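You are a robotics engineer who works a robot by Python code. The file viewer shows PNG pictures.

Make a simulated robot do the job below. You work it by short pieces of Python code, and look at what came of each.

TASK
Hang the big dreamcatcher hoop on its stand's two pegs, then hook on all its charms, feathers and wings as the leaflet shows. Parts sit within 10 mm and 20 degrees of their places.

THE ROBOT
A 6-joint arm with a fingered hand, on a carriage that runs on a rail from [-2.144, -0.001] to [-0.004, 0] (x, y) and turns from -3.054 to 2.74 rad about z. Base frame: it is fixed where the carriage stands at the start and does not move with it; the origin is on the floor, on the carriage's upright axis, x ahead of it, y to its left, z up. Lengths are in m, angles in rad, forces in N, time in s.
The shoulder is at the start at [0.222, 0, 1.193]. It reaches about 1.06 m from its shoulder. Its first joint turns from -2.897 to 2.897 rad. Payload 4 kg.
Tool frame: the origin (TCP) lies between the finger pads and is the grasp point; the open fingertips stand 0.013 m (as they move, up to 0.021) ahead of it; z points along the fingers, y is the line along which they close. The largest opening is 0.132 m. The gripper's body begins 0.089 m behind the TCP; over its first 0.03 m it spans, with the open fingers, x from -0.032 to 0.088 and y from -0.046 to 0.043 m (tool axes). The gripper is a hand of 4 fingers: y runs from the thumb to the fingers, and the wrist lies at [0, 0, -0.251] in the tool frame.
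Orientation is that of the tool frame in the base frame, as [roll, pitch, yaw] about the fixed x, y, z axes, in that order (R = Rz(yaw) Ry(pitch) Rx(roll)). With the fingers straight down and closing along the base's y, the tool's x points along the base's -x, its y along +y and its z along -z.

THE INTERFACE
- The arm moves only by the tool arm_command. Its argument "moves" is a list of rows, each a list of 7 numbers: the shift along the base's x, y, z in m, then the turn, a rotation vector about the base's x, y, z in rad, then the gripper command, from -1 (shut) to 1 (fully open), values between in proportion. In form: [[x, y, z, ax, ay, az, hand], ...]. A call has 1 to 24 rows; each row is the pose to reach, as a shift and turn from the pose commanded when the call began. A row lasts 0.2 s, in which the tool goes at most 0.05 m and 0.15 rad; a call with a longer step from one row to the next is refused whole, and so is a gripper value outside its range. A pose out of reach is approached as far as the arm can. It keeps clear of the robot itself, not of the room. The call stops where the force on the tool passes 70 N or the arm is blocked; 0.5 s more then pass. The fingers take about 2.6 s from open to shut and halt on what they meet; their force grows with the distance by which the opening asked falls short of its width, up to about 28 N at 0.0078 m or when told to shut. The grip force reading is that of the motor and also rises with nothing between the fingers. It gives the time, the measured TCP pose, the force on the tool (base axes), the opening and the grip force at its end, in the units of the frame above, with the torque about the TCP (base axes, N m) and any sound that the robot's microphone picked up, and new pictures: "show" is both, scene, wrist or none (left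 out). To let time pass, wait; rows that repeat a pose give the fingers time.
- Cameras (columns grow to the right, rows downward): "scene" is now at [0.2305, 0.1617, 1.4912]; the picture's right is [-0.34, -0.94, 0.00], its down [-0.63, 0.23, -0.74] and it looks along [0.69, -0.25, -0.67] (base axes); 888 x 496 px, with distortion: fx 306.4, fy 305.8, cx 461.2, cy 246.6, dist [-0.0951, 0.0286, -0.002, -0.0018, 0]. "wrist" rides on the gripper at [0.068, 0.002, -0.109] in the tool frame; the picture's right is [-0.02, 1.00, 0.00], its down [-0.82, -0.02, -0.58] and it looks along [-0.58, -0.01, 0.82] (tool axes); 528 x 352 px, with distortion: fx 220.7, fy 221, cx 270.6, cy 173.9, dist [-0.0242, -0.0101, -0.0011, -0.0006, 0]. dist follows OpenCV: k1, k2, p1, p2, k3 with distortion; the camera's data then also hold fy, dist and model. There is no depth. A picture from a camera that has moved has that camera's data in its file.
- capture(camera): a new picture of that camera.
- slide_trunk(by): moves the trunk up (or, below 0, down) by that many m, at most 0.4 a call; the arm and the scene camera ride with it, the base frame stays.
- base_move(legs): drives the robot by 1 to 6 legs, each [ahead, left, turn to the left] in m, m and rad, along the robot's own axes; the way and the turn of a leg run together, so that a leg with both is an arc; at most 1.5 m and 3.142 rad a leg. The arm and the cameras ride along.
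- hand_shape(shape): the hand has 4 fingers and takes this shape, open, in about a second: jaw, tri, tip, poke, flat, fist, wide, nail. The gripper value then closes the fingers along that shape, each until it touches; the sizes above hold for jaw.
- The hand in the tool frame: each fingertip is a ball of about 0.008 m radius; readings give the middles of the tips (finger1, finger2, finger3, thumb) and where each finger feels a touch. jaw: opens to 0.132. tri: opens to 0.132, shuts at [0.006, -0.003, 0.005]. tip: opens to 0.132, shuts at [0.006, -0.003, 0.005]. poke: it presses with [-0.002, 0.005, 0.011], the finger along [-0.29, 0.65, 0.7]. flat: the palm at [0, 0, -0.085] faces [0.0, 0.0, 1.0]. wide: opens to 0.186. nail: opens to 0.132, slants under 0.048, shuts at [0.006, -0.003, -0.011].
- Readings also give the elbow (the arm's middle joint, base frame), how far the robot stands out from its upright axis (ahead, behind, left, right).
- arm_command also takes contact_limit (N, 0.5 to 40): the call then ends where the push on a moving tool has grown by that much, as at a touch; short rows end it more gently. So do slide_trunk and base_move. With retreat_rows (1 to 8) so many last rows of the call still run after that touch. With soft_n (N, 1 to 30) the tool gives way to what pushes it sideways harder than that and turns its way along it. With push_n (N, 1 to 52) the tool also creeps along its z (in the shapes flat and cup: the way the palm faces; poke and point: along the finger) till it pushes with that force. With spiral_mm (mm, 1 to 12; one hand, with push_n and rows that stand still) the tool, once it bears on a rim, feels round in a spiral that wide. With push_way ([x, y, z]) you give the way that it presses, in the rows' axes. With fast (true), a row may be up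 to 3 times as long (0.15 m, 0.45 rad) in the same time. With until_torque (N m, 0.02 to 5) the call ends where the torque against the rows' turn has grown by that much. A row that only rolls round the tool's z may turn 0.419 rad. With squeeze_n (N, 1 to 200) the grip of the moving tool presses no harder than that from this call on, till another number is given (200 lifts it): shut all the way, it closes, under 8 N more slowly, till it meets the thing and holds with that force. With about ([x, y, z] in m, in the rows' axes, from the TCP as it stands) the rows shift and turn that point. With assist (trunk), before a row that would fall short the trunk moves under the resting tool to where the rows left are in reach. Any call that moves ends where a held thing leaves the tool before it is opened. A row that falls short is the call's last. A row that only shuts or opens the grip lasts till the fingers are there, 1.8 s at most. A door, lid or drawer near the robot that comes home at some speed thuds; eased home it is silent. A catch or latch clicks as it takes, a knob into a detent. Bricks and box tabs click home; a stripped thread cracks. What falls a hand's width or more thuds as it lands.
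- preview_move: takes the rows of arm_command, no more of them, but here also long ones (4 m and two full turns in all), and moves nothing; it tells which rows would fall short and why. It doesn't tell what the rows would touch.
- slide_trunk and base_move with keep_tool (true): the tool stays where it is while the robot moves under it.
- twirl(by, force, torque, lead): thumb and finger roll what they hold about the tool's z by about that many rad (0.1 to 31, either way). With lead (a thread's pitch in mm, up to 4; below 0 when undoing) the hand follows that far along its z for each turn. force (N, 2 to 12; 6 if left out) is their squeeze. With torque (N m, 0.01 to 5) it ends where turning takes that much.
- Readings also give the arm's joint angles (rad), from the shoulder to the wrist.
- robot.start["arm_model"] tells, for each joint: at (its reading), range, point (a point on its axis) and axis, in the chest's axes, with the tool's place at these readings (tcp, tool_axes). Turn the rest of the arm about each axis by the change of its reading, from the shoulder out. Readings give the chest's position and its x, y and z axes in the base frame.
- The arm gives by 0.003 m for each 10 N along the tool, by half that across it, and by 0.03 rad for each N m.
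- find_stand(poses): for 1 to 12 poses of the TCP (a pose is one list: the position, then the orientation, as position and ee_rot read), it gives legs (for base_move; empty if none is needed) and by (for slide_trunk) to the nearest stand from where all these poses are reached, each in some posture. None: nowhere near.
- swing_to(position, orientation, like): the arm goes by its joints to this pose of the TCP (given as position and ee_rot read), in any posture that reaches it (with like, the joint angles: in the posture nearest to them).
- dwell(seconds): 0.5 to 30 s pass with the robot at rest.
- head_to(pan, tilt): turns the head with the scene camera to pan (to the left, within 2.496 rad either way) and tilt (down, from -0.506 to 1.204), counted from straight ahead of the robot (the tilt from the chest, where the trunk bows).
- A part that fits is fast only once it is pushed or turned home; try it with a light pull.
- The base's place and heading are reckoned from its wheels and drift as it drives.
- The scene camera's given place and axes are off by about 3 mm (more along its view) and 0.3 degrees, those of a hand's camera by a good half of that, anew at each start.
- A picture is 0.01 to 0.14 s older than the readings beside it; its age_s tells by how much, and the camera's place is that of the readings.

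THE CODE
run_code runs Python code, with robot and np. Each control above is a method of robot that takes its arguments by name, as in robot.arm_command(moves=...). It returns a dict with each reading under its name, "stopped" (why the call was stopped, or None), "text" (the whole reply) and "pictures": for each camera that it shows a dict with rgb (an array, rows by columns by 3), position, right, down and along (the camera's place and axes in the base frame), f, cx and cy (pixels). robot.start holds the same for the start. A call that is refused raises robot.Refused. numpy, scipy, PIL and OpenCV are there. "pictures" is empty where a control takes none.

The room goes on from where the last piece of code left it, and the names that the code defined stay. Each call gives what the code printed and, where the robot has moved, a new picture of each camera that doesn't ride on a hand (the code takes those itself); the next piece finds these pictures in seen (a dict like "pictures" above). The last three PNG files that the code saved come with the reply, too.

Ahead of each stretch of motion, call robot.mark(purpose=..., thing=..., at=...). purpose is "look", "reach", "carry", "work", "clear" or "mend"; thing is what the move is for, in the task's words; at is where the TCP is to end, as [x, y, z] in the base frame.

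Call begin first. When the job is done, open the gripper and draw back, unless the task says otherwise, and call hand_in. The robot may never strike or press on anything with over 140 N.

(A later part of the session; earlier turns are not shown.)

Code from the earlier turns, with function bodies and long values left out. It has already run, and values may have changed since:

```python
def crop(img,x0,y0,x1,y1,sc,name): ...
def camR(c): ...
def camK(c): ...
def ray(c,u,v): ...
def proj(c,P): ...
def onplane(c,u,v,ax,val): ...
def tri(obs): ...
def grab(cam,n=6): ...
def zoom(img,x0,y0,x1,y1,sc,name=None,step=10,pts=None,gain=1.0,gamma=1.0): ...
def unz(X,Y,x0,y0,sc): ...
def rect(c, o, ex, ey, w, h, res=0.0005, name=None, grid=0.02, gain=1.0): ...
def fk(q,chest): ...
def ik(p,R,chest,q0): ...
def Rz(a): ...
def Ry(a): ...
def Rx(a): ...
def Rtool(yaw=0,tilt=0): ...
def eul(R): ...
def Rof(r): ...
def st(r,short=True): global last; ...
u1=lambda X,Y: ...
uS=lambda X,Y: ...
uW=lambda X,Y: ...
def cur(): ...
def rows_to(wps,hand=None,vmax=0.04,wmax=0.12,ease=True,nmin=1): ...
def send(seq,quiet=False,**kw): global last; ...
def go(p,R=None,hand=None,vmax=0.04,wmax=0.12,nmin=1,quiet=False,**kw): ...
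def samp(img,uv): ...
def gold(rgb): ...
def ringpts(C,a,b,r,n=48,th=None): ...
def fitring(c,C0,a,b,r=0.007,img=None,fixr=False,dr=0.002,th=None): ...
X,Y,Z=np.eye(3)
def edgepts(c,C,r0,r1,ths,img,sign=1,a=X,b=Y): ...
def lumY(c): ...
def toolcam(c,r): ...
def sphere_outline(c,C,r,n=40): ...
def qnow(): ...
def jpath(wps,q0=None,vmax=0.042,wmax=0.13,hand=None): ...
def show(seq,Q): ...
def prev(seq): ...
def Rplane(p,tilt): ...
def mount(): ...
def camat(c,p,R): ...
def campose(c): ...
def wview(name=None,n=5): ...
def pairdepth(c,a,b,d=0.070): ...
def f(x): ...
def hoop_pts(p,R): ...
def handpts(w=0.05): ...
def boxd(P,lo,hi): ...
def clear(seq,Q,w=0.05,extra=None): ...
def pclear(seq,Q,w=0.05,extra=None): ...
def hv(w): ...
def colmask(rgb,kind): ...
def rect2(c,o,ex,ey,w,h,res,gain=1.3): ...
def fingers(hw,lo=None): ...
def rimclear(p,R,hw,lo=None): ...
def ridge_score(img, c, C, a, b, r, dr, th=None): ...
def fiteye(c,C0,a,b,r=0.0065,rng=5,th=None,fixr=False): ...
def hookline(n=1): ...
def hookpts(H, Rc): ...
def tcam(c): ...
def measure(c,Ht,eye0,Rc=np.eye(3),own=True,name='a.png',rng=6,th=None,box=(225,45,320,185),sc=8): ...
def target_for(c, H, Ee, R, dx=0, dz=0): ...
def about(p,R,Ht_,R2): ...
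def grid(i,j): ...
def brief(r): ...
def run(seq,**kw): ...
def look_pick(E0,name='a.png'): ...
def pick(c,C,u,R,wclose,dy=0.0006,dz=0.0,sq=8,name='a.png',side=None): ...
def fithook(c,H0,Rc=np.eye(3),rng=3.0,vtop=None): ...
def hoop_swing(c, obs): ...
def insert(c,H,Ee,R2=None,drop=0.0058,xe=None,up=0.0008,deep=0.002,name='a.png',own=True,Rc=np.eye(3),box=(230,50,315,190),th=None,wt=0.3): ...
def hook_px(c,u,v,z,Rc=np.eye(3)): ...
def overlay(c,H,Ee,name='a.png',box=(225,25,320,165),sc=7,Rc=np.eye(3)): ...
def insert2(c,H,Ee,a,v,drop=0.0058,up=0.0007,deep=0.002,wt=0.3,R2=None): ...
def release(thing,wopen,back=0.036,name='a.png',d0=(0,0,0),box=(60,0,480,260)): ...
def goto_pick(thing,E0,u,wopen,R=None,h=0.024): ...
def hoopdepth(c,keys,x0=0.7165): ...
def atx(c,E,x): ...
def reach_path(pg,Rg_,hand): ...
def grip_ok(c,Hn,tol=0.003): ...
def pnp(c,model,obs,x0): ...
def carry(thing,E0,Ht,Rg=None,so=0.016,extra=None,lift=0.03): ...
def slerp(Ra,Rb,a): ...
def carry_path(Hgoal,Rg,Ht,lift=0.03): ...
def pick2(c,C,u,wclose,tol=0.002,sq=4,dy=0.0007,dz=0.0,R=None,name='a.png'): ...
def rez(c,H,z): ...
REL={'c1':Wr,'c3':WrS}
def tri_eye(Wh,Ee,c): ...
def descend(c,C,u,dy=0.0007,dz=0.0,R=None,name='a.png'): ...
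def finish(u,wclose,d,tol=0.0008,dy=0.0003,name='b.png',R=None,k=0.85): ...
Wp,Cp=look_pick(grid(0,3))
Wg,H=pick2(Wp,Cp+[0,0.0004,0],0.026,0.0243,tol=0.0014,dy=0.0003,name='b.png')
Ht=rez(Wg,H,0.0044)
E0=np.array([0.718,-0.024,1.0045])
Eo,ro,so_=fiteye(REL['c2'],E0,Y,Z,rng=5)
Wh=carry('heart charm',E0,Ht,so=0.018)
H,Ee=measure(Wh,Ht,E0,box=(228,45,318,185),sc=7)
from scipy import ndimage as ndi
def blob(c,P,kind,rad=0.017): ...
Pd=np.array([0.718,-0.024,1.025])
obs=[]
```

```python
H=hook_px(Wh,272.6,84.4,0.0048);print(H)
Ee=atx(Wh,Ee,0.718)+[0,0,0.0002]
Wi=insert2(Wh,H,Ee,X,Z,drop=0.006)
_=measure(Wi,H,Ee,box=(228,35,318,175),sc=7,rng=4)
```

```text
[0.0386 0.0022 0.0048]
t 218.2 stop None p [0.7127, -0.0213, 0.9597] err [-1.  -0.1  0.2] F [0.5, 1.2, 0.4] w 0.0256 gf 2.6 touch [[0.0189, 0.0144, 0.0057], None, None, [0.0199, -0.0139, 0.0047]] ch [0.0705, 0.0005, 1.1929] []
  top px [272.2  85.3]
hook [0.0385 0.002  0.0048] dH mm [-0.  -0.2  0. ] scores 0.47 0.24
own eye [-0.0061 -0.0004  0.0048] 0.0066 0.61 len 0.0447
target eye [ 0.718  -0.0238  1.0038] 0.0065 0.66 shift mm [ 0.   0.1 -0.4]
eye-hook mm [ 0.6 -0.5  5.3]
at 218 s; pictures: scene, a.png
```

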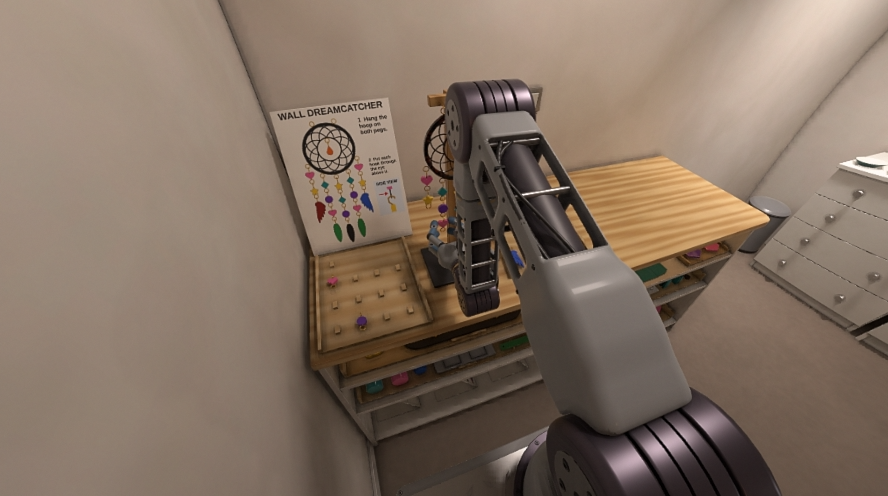

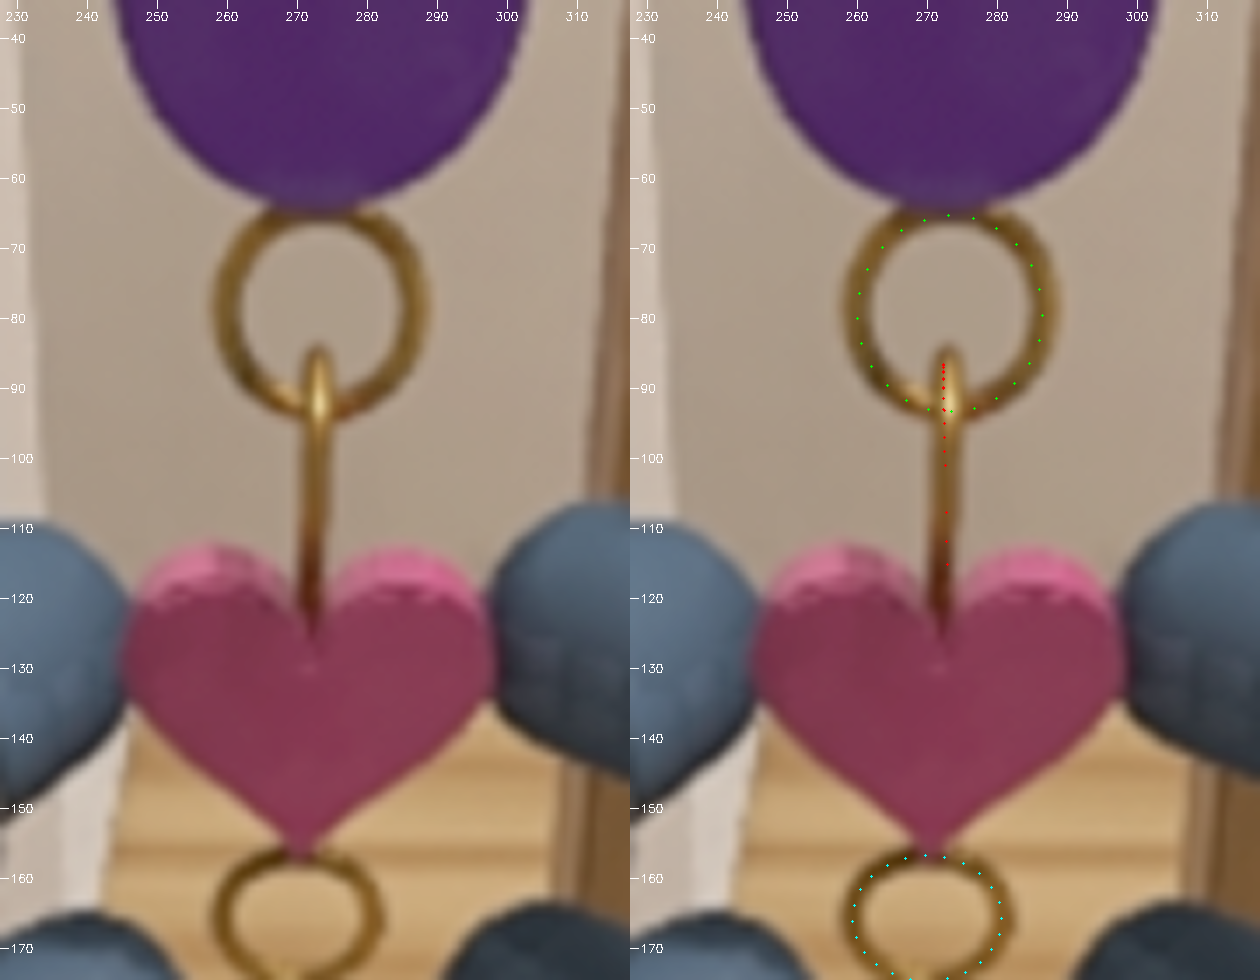

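```python
Wr=release('heart charm',0.035,name='b.png',d0=(0.5,0,-0.7));REL['c2b']=Wr
print(last.get('touch'))
```

```text
t 220.6 stop None p [0.6777, -0.0217, 0.9606] err [-0.5 -0.5  1.8] F [0.3, 0.3, -0.4] w 0.0348 gf 0.1 touch None ch [0.0705, 0.0005, 1.1928] []
None
at 221 s; pictures: scene, b.png
```

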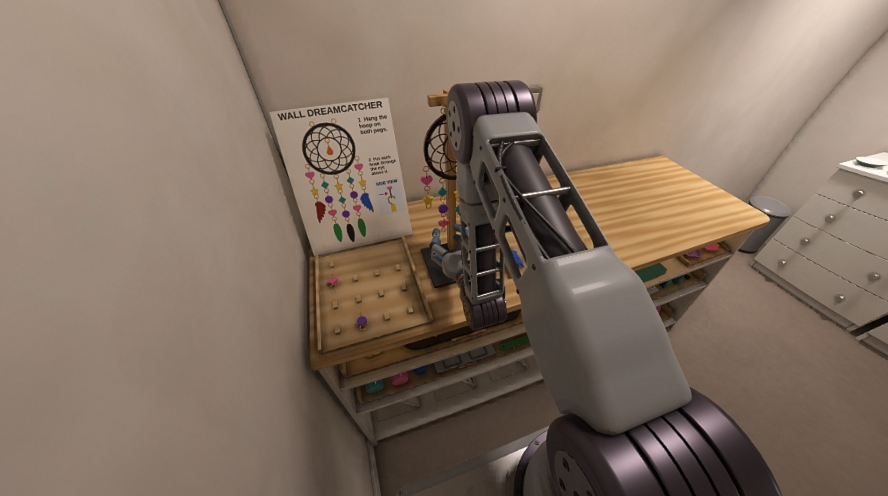

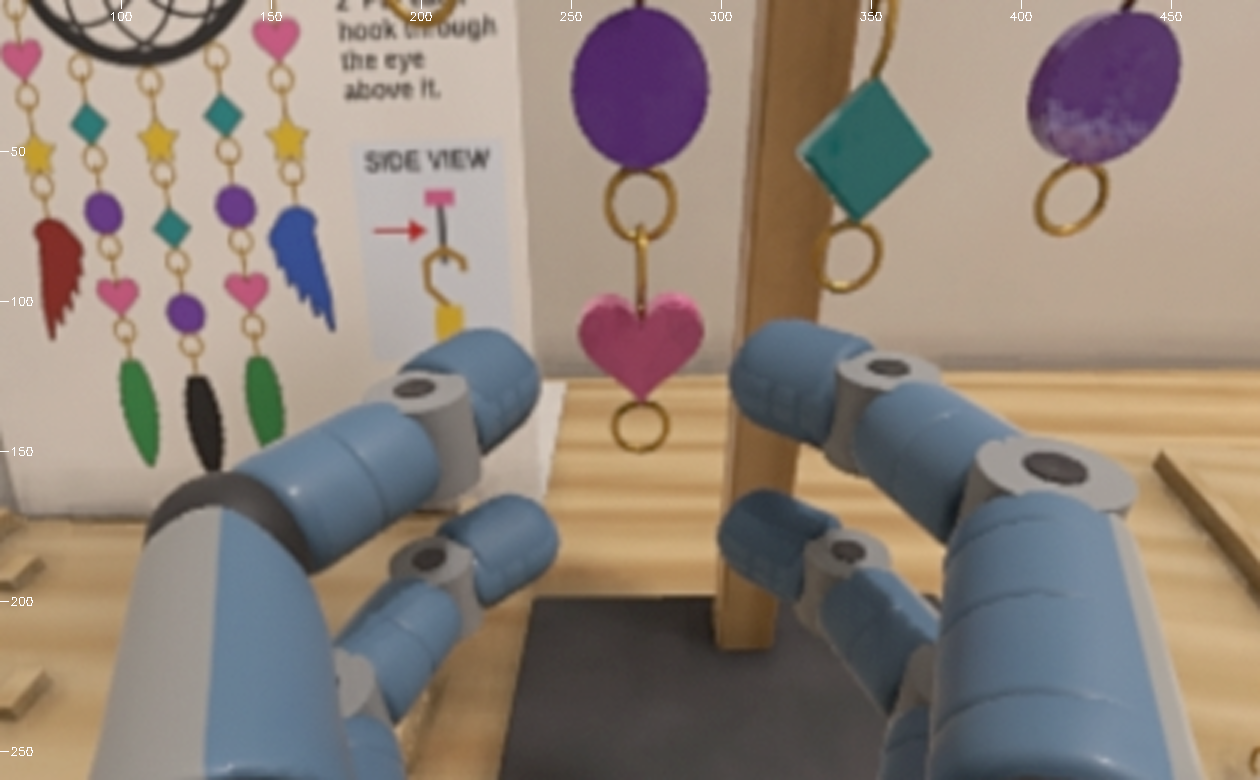

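```python
goto_pick('heart charm',grid(2,3),0.026,0.035)
Wp,Cp=look_pick(grid(2,3))
```

```text
18 every row is in reach fi {'dream': 19, 'wall': 22, 'table': 8}
t 224.7 stop None p [0.7366, 0.3098, 0.8494] err [-1.5  0.2  0.9] F [-0.1, 0.4, -0.5] w 0.0351 gf 0.0 touch None ch [0.0704, 0.0005, 1.1929] []
eye [0.73   0.3101 0.8195] 0.0066 0.65 shift [-0.4  0.5  0. ] pose-cmd [-0.4  1.   1. ]
at 225 s; pictures: scene, a.png
```

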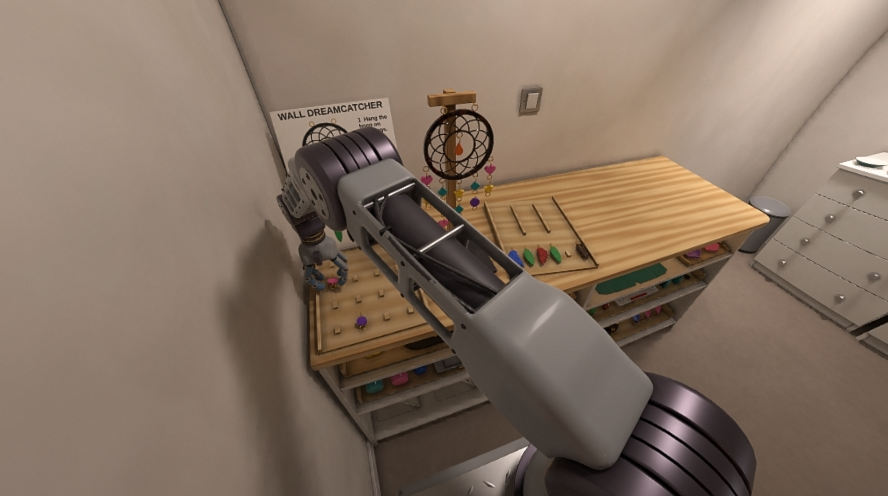

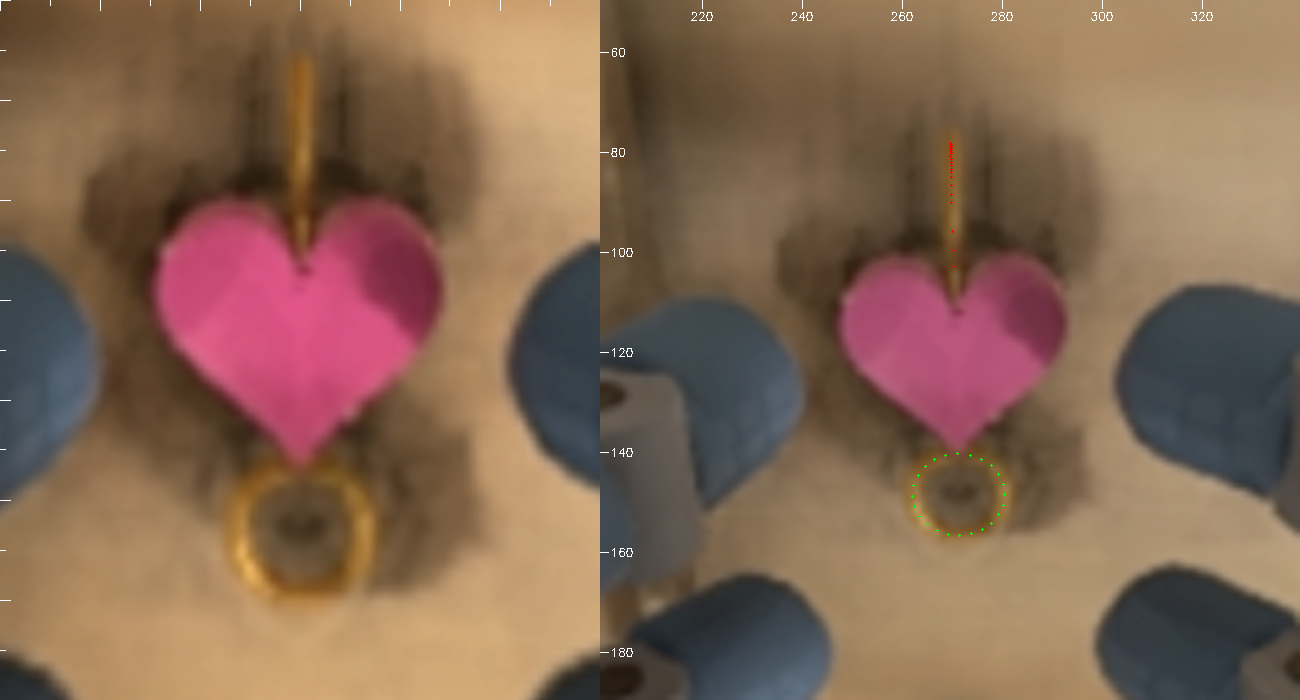

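```python
Wg,H=pick2(Wp,Cp+[0,-0.0003,0],0.0262,0.0232,tol=0.0014,dy=0.0003,name='b.png')
print(last.get('touch'))
```

```text
t 226.0 stop None p [0.737, 0.31, 0.8254] err [-1.   0.1  1.2] F [0.1, 0.1, 0.7] w 0.0351 gf 0.0 touch None ch [0.0705, 0.0005, 1.1928] []
eye in tool [-0.0084  0.0003  0.0052] 0.0066 0.69 off mm [-0.5  0.   0. ]
t 227.1 stop None p [0.7369, 0.31, 0.8254] err [-1.1  0.1  1.2] F [0.2, 0.4, 0.8] w 0.0252 gf 4.0 touch [[0.018, 0.0148, 0.0053], None, None, [0.0186, -0.0132, 0.0053]] ch [0.0705, 0.0005, 1.1928] []
[[0.0184, 0.0211, 0.0045], [-0.0178, 0.0156, 0.0027], [-0.0172, -0.0131, 0.0029], [0.0182, -0.019, 0.0046]]
  top px [272.8  87.9]
hook [0.0372 0.0022 0.0052] dH mm [0.7 1.9 0. ] scores 0.85 0.29
own eye [-0.0086  0.0014  0.0052] 0.0065 0.75 len 0.0459
[[0.018, 0.0148, 0.0053], None, None, [0.0186, -0.0132, 0.0053]]
at 227 s; pictures: scene, b.png
```

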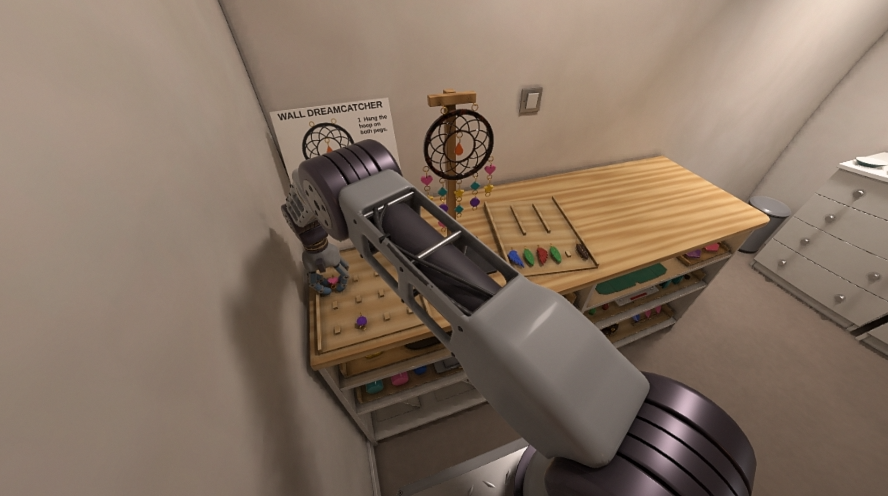

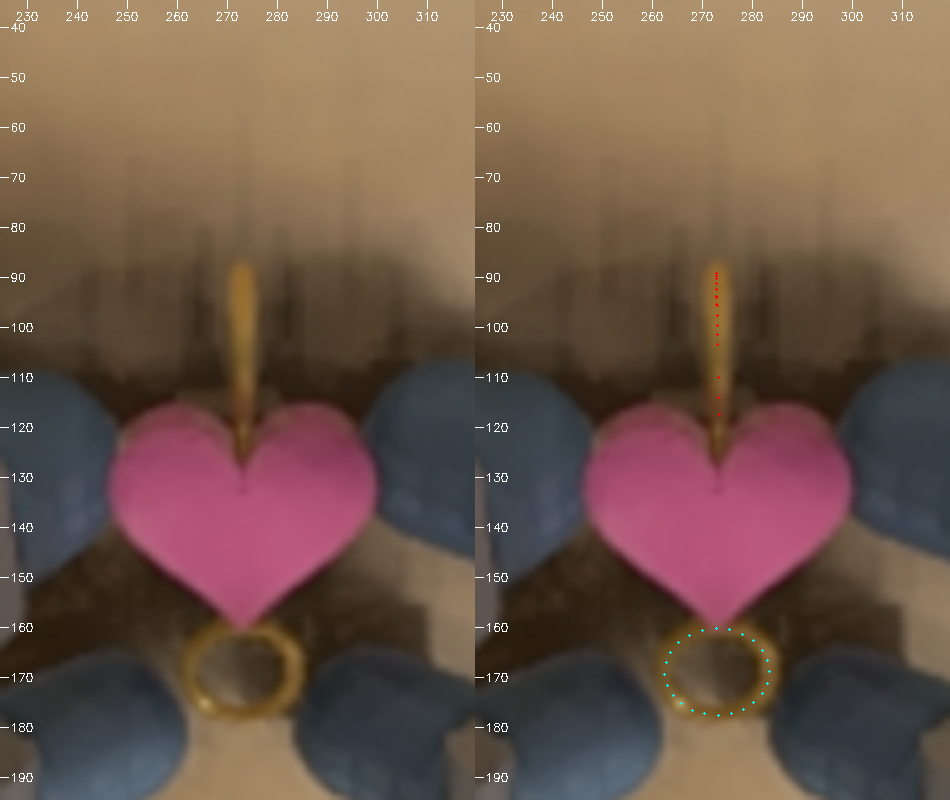

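```python
assert last['touch'][0] and last['touch'][3]
Ht=rez(Wg,H,0.0052);E0=np.array([0.718,-0.1112,1.004])
Wh=carry('heart charm',E0,Ht,so=0.018)
H,Ee=measure(Wh,Ht,E0,box=(228,45,318,185),sc=7)
P=tri_eye(Wh,Ee,REL['c2b'])
```

```text
21 every row is in reach fi dream [176, 175, 171, 167, 162, 158, 162, 154, 147, 139, 117, 89, 58, 39, 33, 30, 27, 10, 0]
t 231.8 stop None p [0.6942, -0.1094, 0.9668] err [-0.6 -0.4  0. ] F [0.3, 0.1, -1.3] w 0.0248 gf 4.2 touch [[0.0178, 0.0149, 0.0048], None, None, [0.0182, -0.0128, 0.0046]] ch [0.0705, 0.0004, 1.1929] []
[[0.0184, 0.0211, 0.0045], [-0.0178, 0.0156, 0.0027], [-0.0172, -0.0131, 0.0029], [0.0182, -0.019, 0.0046]]
pose-cmd [-0.9 -1.2  0.2] [-0.6 -0.4  0. ]
  top px [272.5  87.5]
hook [0.0374 0.0021 0.0052] dH mm [ 0.2 -0.1  0. ] scores 0.7 0.26
own eye [-0.0081  0.0013  0.0052] 0.0066 0.56 len 0.0455
target eye [ 0.718  -0.1146  1.0041] 0.0065 0.36 shift mm [ 0.  -3.4  0.1]
eye-hook mm [18.9 -2.7 -0.2]
tri [ 0.7183 -0.1146  1.004 ] [array([0.01, 0.05]), array([ 0.  , -0.04])] 0.7
at 232 s; pictures: scene, a.png
```

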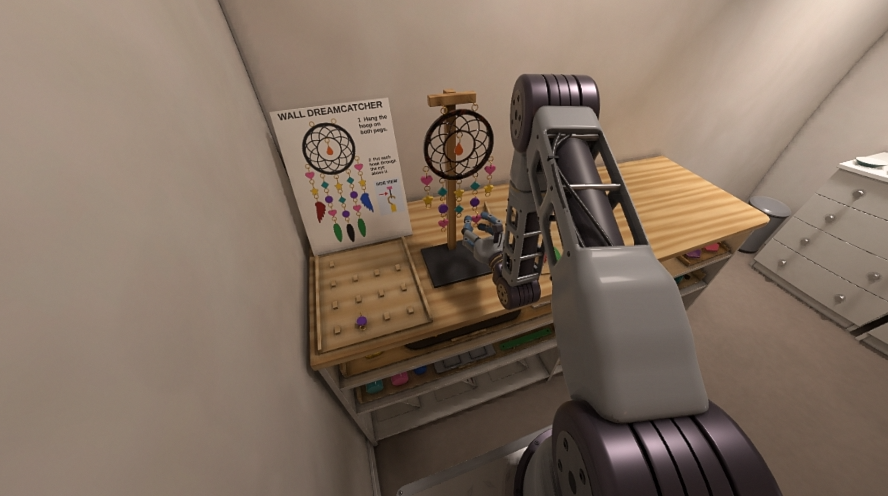

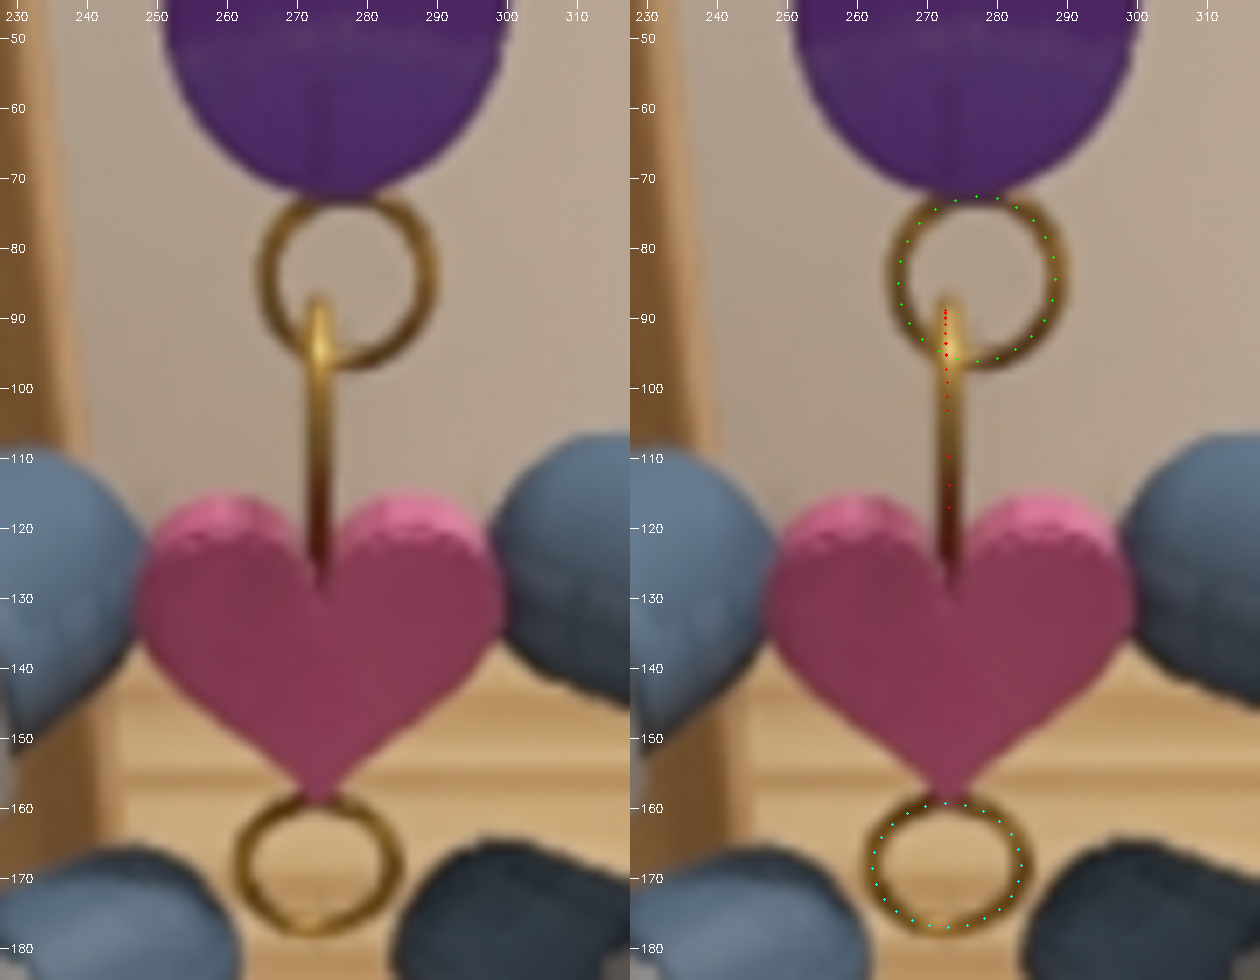

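```python
Ee=atx(Wh,Ee,0.7182)
Wi=insert2(Wh,H,Ee,X,Z,drop=0.006)
_=measure(Wi,H,Ee,box=(228,35,318,175),sc=7,rng=4)
```

```text
t 233.6 stop None p [0.7124, -0.1133, 0.9608] err [-1.4 -1.1 -0. ] F [-0.1, -0.3, 0.1] w 0.0248 gf 4.0 touch [[0.0188, 0.0155, 0.005], None, None, [0.0179, -0.0125, 0.0052]] ch [0.0705, 0.0004, 1.1929] []
  top px [272.8  87.5]
hook [0.0374 0.0022 0.0052] dH mm [0.  0.1 0. ] scores 0.59 0.26
own eye [-0.0081  0.0013  0.0052] 0.0067 0.59 len 0.0455
target eye [ 0.7182 -0.1145  1.0034] 0.0064 0.63 shift mm [ 0.   0.1 -0.7]
eye-hook mm [0.5 0.3 5.3]
at 234 s; pictures: scene, a.png
```

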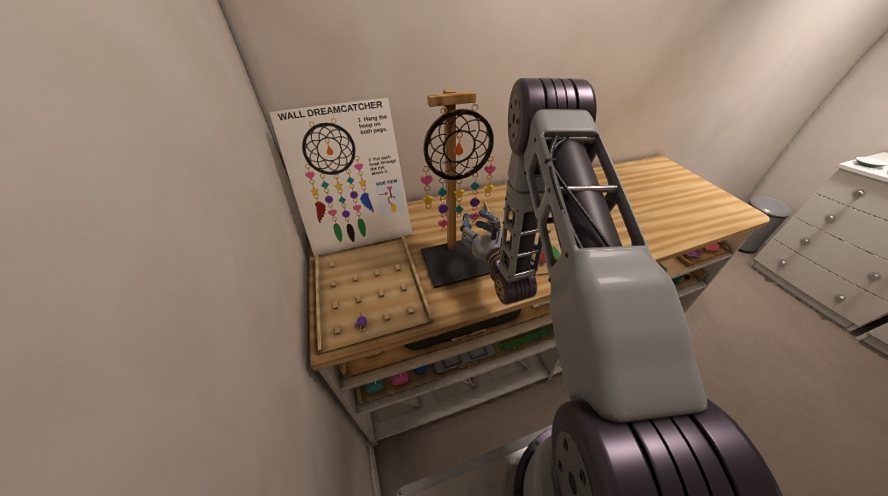

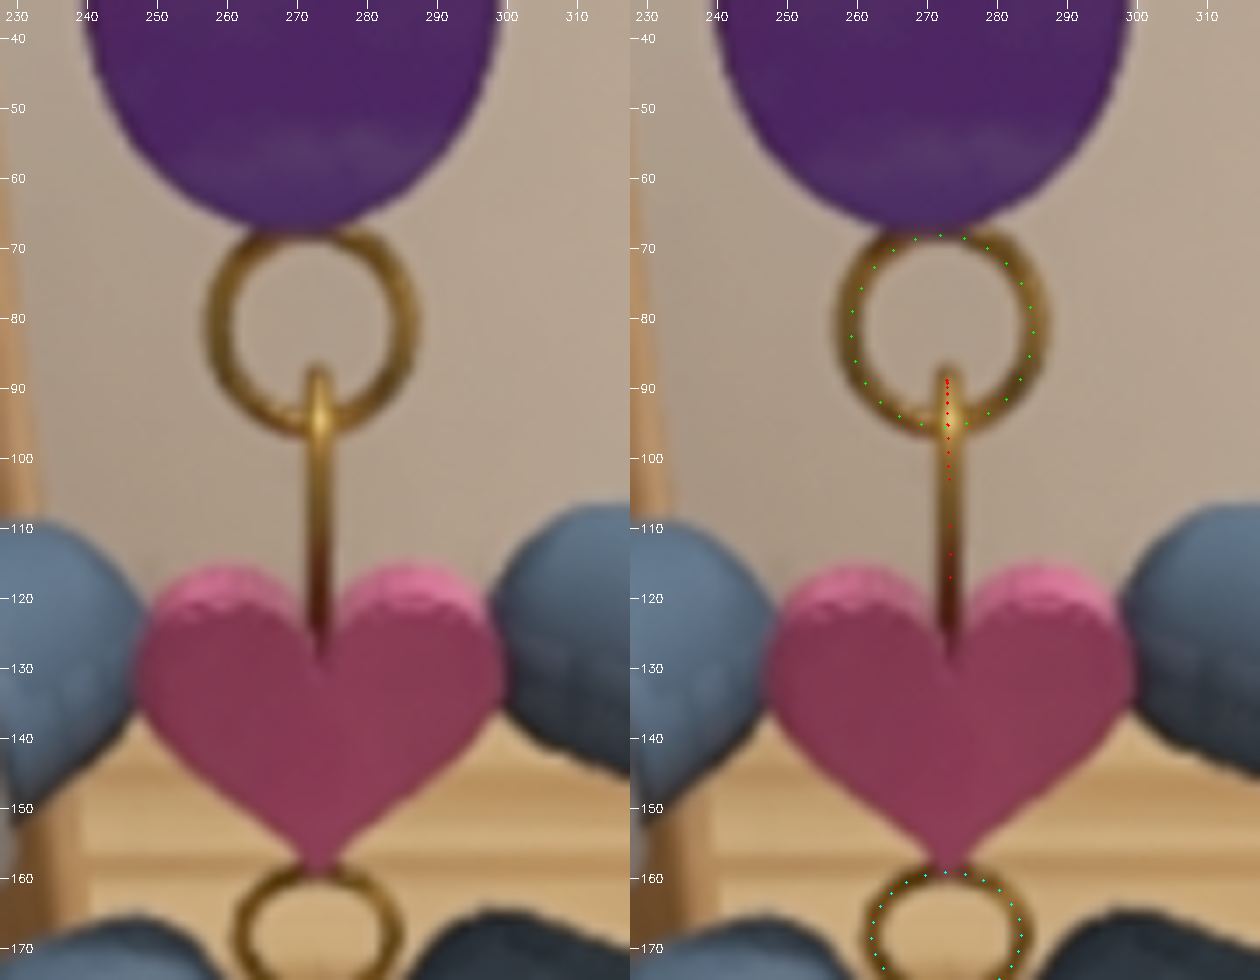

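```python
Wr=release('heart charm',0.034,name='b.png',d0=(0.3,3.0,-0.7));REL['c4b']=Wr
print(last.get('touch'))
```

```text
t 236.0 stop None p [0.6763, -0.1091, 0.9604] err [-1.8  0.1  0.3] F [-0.4, -0.4, -0.2] w 0.0345 gf 0.1 touch None ch [0.0705, 0.0005, 1.1929] []
None
at 236 s; pictures: scene, b.png
```

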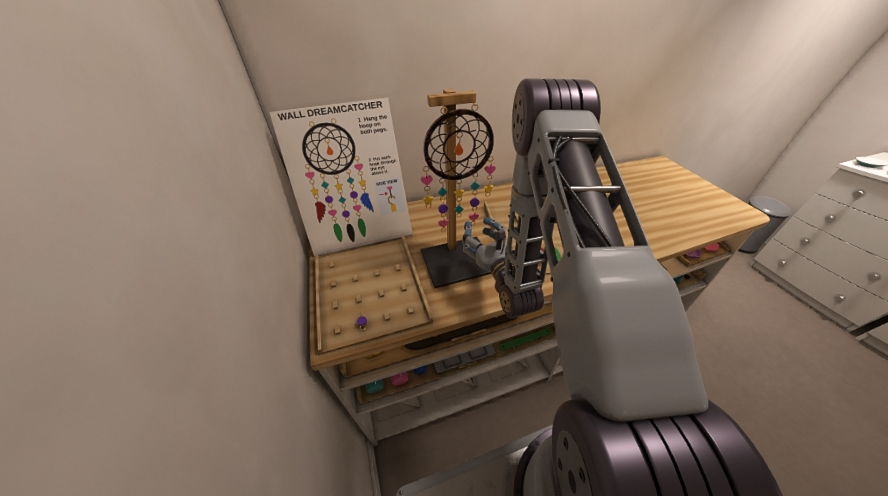

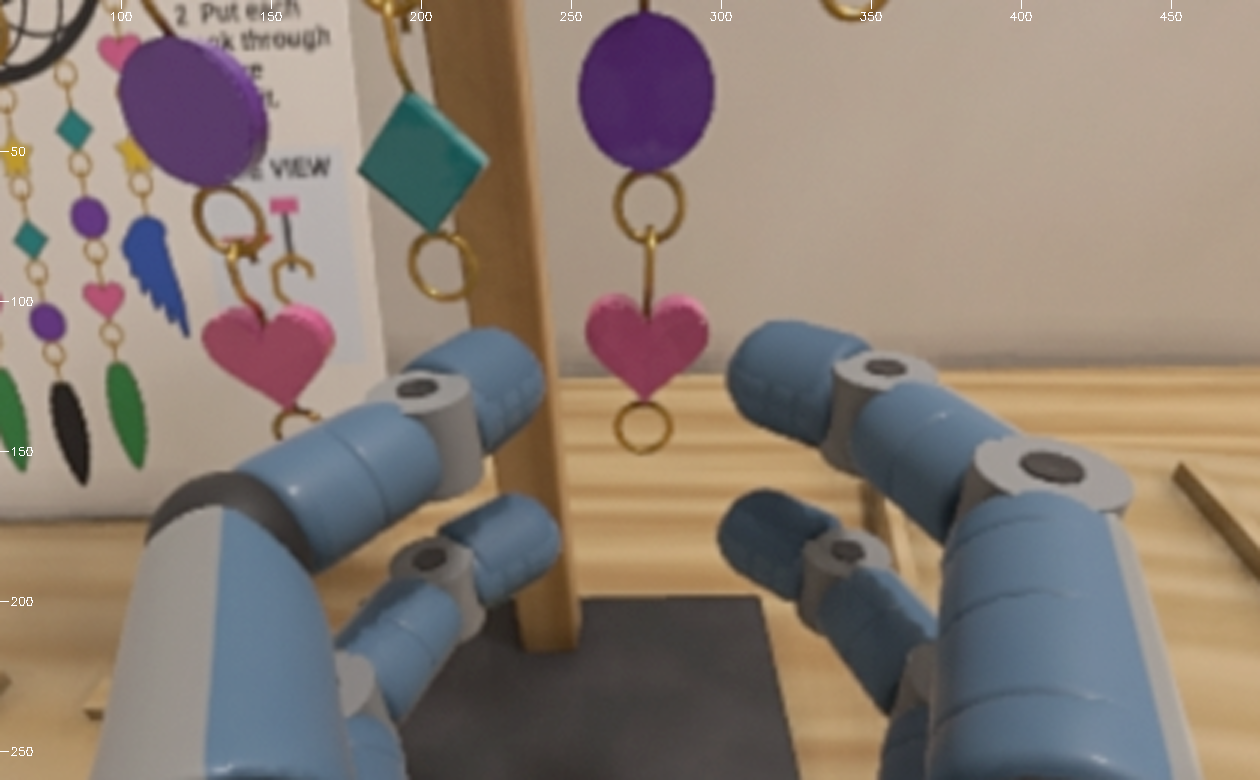

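```python
goto_pick('disc charm',grid(0,2),0.0204,0.033)
Wp,Cp=look_pick(grid(0,2))
E0=np.array([0.717,-0.0685,0.9935])
Eo,ro,so_=fiteye(REL['c4b'],E0,Y,Z,rng=5);Eo2,ro2,so2=fiteye(REL['c2b'],E0,Y,Z,rng=5)
P3,res=tri([(REL['c4b'],*proj(REL['c4b'],Eo)[0]),(REL['c2b'],*proj(REL['c2b'],Eo2)[0])]);print(P3,res,so_,so2)
```

```text
16 every row is in reach fi {'dream': 18, 'table': 8}
t 239.6 stop None p [0.5671, 0.2461, 0.8507] err [-0.2  0.7  2.2] F [0.4, -0.2, 0.1] w 0.0342 gf 0.1 touch None ch [0.0705, 0.0005, 1.1928] []
eye [0.5636 0.245  0.8195] 0.0065 0.42 shift [-1.6 -0.4  0. ] pose-cmd [-0.7  0.3  2.2]
[ 0.7165 -0.0681  0.9928] [array([-0.06, -0.53]), array([-0.04,  0.54])] 0.6006554365158081 0.6338099241256714
at 240 s; pictures: scene, a.png
```

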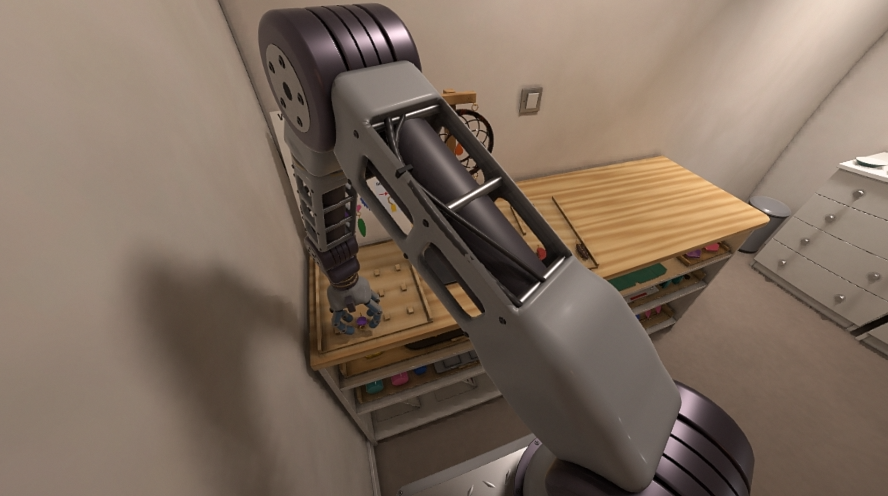

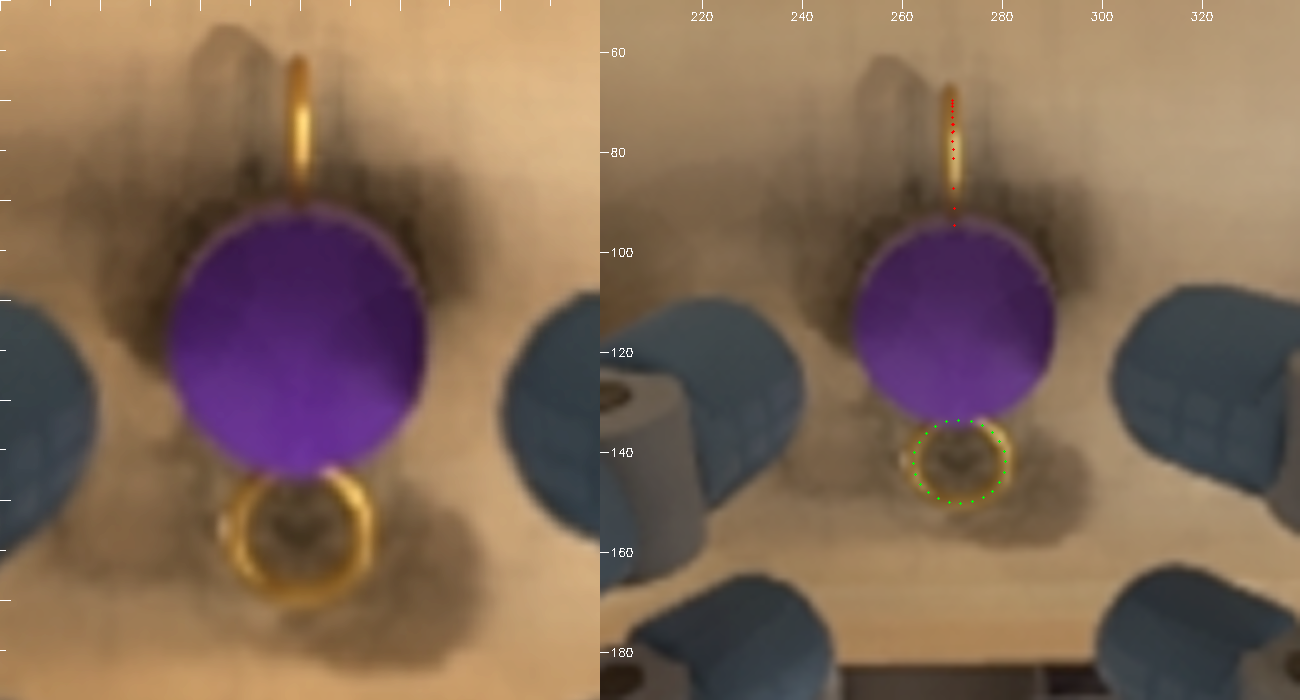

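```python
Wg,H=pick2(Wp,Cp,0.0206,0.0208,tol=0.0016,name='b.png')
print(last.get('touch'))
```

```text
t 241.0 stop None p [0.5656, 0.2448, 0.8249] err [-0.6 -0.8  1. ] F [0.2, -0.2, -0.1] w 0.0342 gf 0.1 touch None ch [0.0706, 0.0005, 1.1928] []
eye in tool [-0.0025  0.0008  0.0052] 0.0066 0.48 off mm [-0.2  0.1  0. ]
t 242.2 stop None p [0.5656, 0.2448, 0.825] err [-0.6 -0.8  1.1] F [-0.2, -0.1, 0.3] w 0.0243 gf 3.7 touch [[0.0181, 0.0124, 0.0042], None, None, [0.0176, -0.0132, 0.0039]] ch [0.0705, 0.0005, 1.1928] []
[[0.0178, 0.0195, 0.0049], [-0.0186, 0.0128, 0.0034], [-0.0185, -0.0152, 0.004], [0.0179, -0.0185, 0.0041]]
  top px [270.5  75.3]
hook [0.0432 0.0013 0.0052] dH mm [0.7 0.5 0. ] scores 0.78 0.39
own eye [-0.003   0.0014  0.0052] 0.0065 0.53 len 0.0462
[[0.0181, 0.0124, 0.0042], None, None, [0.0176, -0.0132, 0.0039]]
at 242 s; pictures: scene, b.png
```

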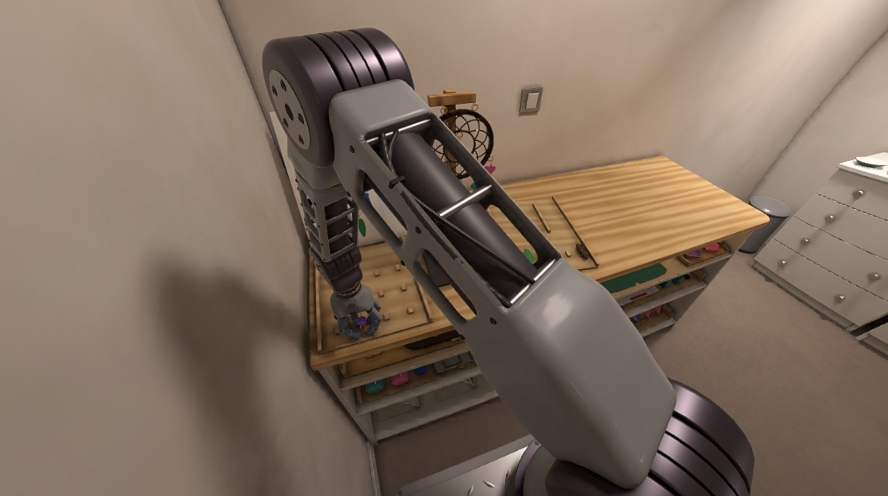

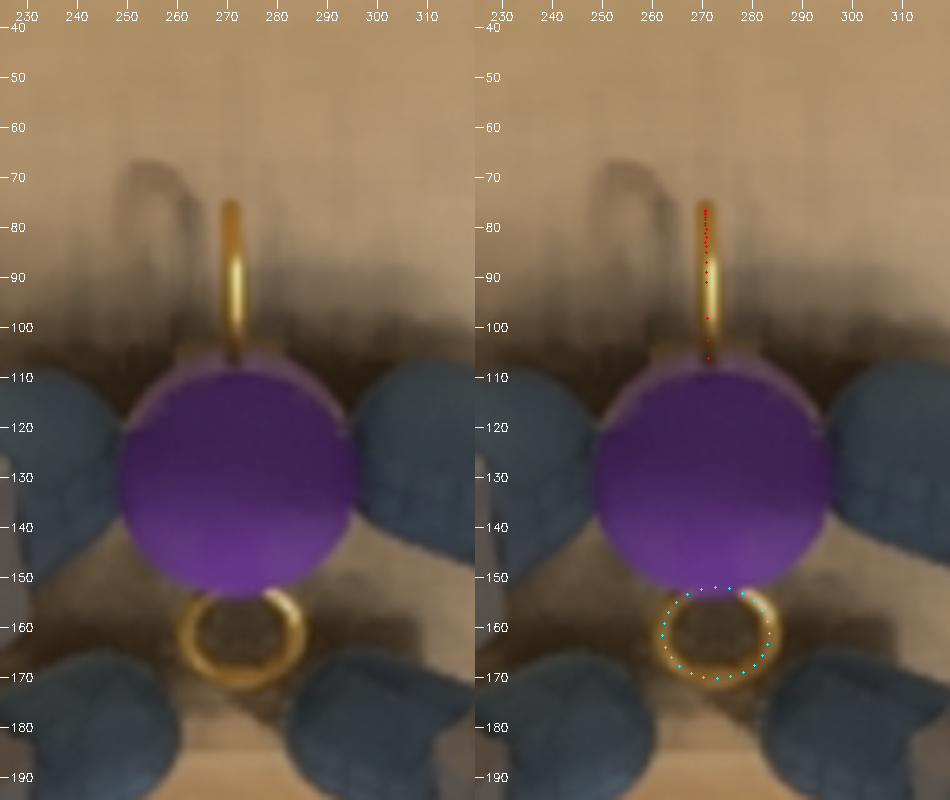

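```python
assert last['touch'][0] and last['touch'][3]
Ht=rez(Wg,H,0.0046);E0=np.array([0.7165,-0.0681,0.993])
Wh=carry('disc charm',E0,Ht,so=0.018)
H,Ee=measure(Wh,Ht,E0,box=(228,40,318,180),sc=7)
P=tri_eye(Wh,Ee,REL['c2b']);P=tri_eye(Wh,Ee,REL['c4b'])
```

```text
18 every row is in reach fi dream [193, 189, 182, 172, 166, 157, 142, 121, 97, 76, 67, 65, 54, 36, 13, 1]
t 246.3 stop None p [0.6935, -0.0673, 0.9503] err [-0.4 -0.5  0.6] F [0.3, 0.6, -0.7] w 0.024 gf 3.8 touch [[0.0183, 0.0131, 0.0053], None, None, [0.0178, -0.013, 0.0038]] ch [0.0705, 0.0005, 1.1929] []
[[0.0178, 0.0195, 0.0049], [-0.0186, 0.0128, 0.0034], [-0.0182, -0.0139, 0.0035], [0.0179, -0.0185, 0.0041]]
pose-cmd [-0.2  0.1  1.6] [-0.4 -0.5  0.6]
  top px [270.1  66.4]
hook [0.0473 0.0012 0.0046] dH mm [ 4.  -0.1  0. ] scores 0.36 0.1
own eye [-0.0027  0.0014  0.0046] 0.0064 0.2 len 0.05
target eye [ 0.7165 -0.0682  0.9921] 0.0065 0.29 shift mm [ 0.  -0.1 -0.9]
eye-hook mm [18.4 -0.2 -6. ]
tri [ 0.7169 -0.0682  0.9925] [array([ 0.08, -0.94]), array([-0.16,  0.81])] 0.63
tri [ 0.7164 -0.0681  0.9923] [array([-0.05, -0.34]), array([0.07, 0.28])] 0.6
at 246 s; pictures: scene, a.png
```

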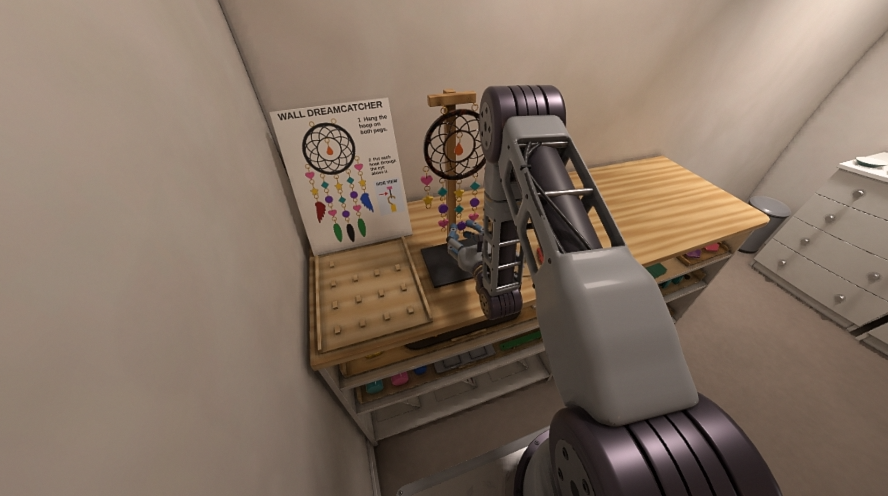

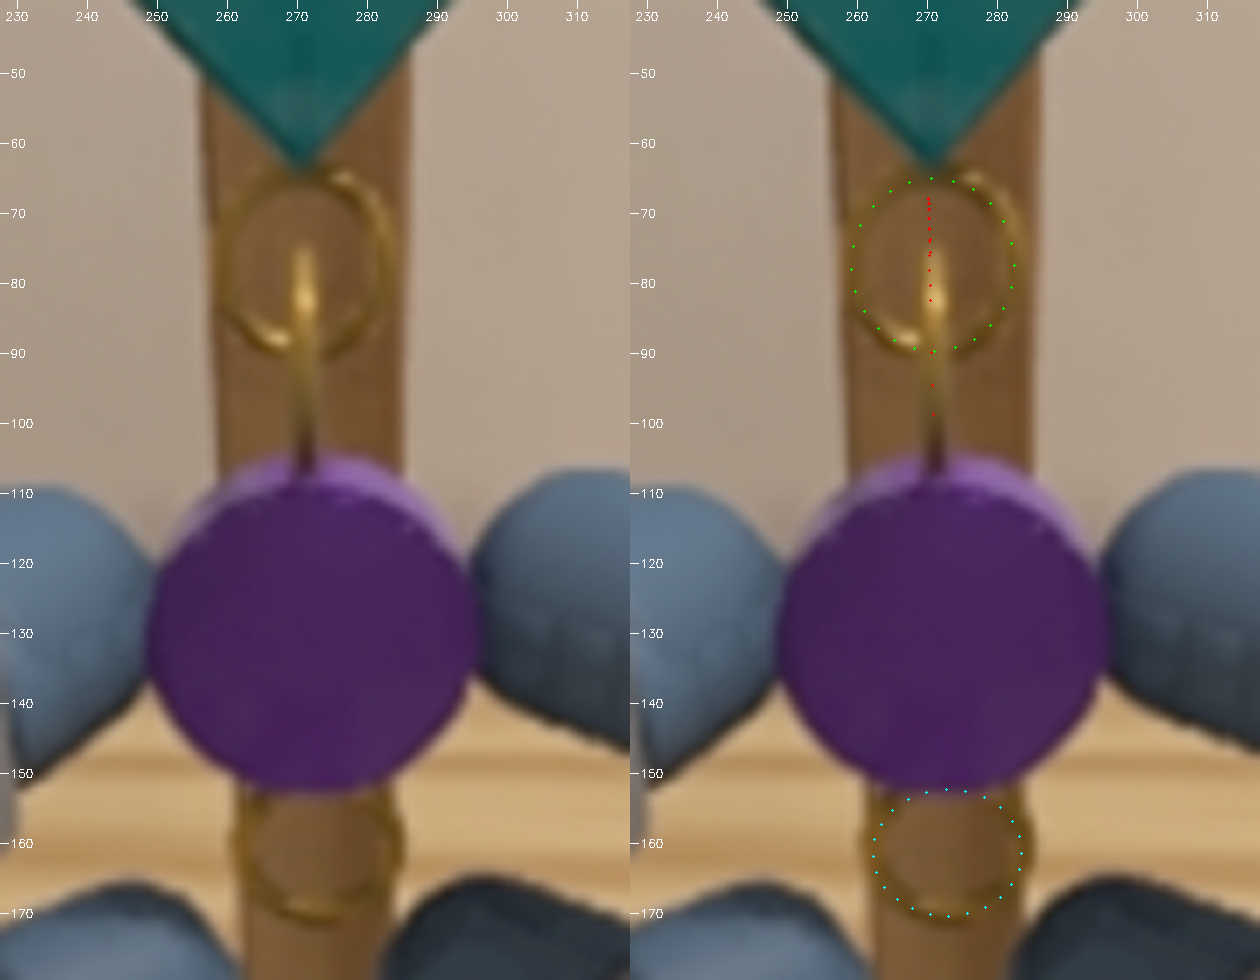

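```python
H=hook_px(Wh,271.0,75.0,0.0046);print(H,Ht)
Ee=atx(Wh,Ee,0.7166);print(Ee,(Ee-(Wh['p']+Wh['R']@H))*1e3)
Wi=insert2(Wh,H,Ee,X,Z,drop=0.006)
E2,r2,s2=fiteye(Wi,Ee,Y,Z,rng=4);print(E2,r2,s2,(E2-(Wi['p']+Wi['R']@H))*1e3)
overlay(Wi,H,E2,box=(228,30,318,170))
```

```text
[0.0431 0.0015 0.0046] [0.0433 0.0013 0.0046]
[ 0.7166 -0.0682  0.9921] [18.4807  0.1495 -1.7839]
t 248.1 stop None p [0.7121, -0.0672, 0.9444] err [-0.6 -0.6  1.5] F [0.3, -0.2, 0.5] w 0.024 gf 4.0 touch [[0.0178, 0.0128, 0.0046], None, None, [0.0164, -0.0136, 0.0043]] ch [0.0706, 0.0005, 1.1928] []
[ 0.7166 -0.0679  0.9934] 0.006554161021254558 0.5789674520492554 [-0.5913  0.4625  5.9324]
at 248 s; pictures: scene, a.png
```

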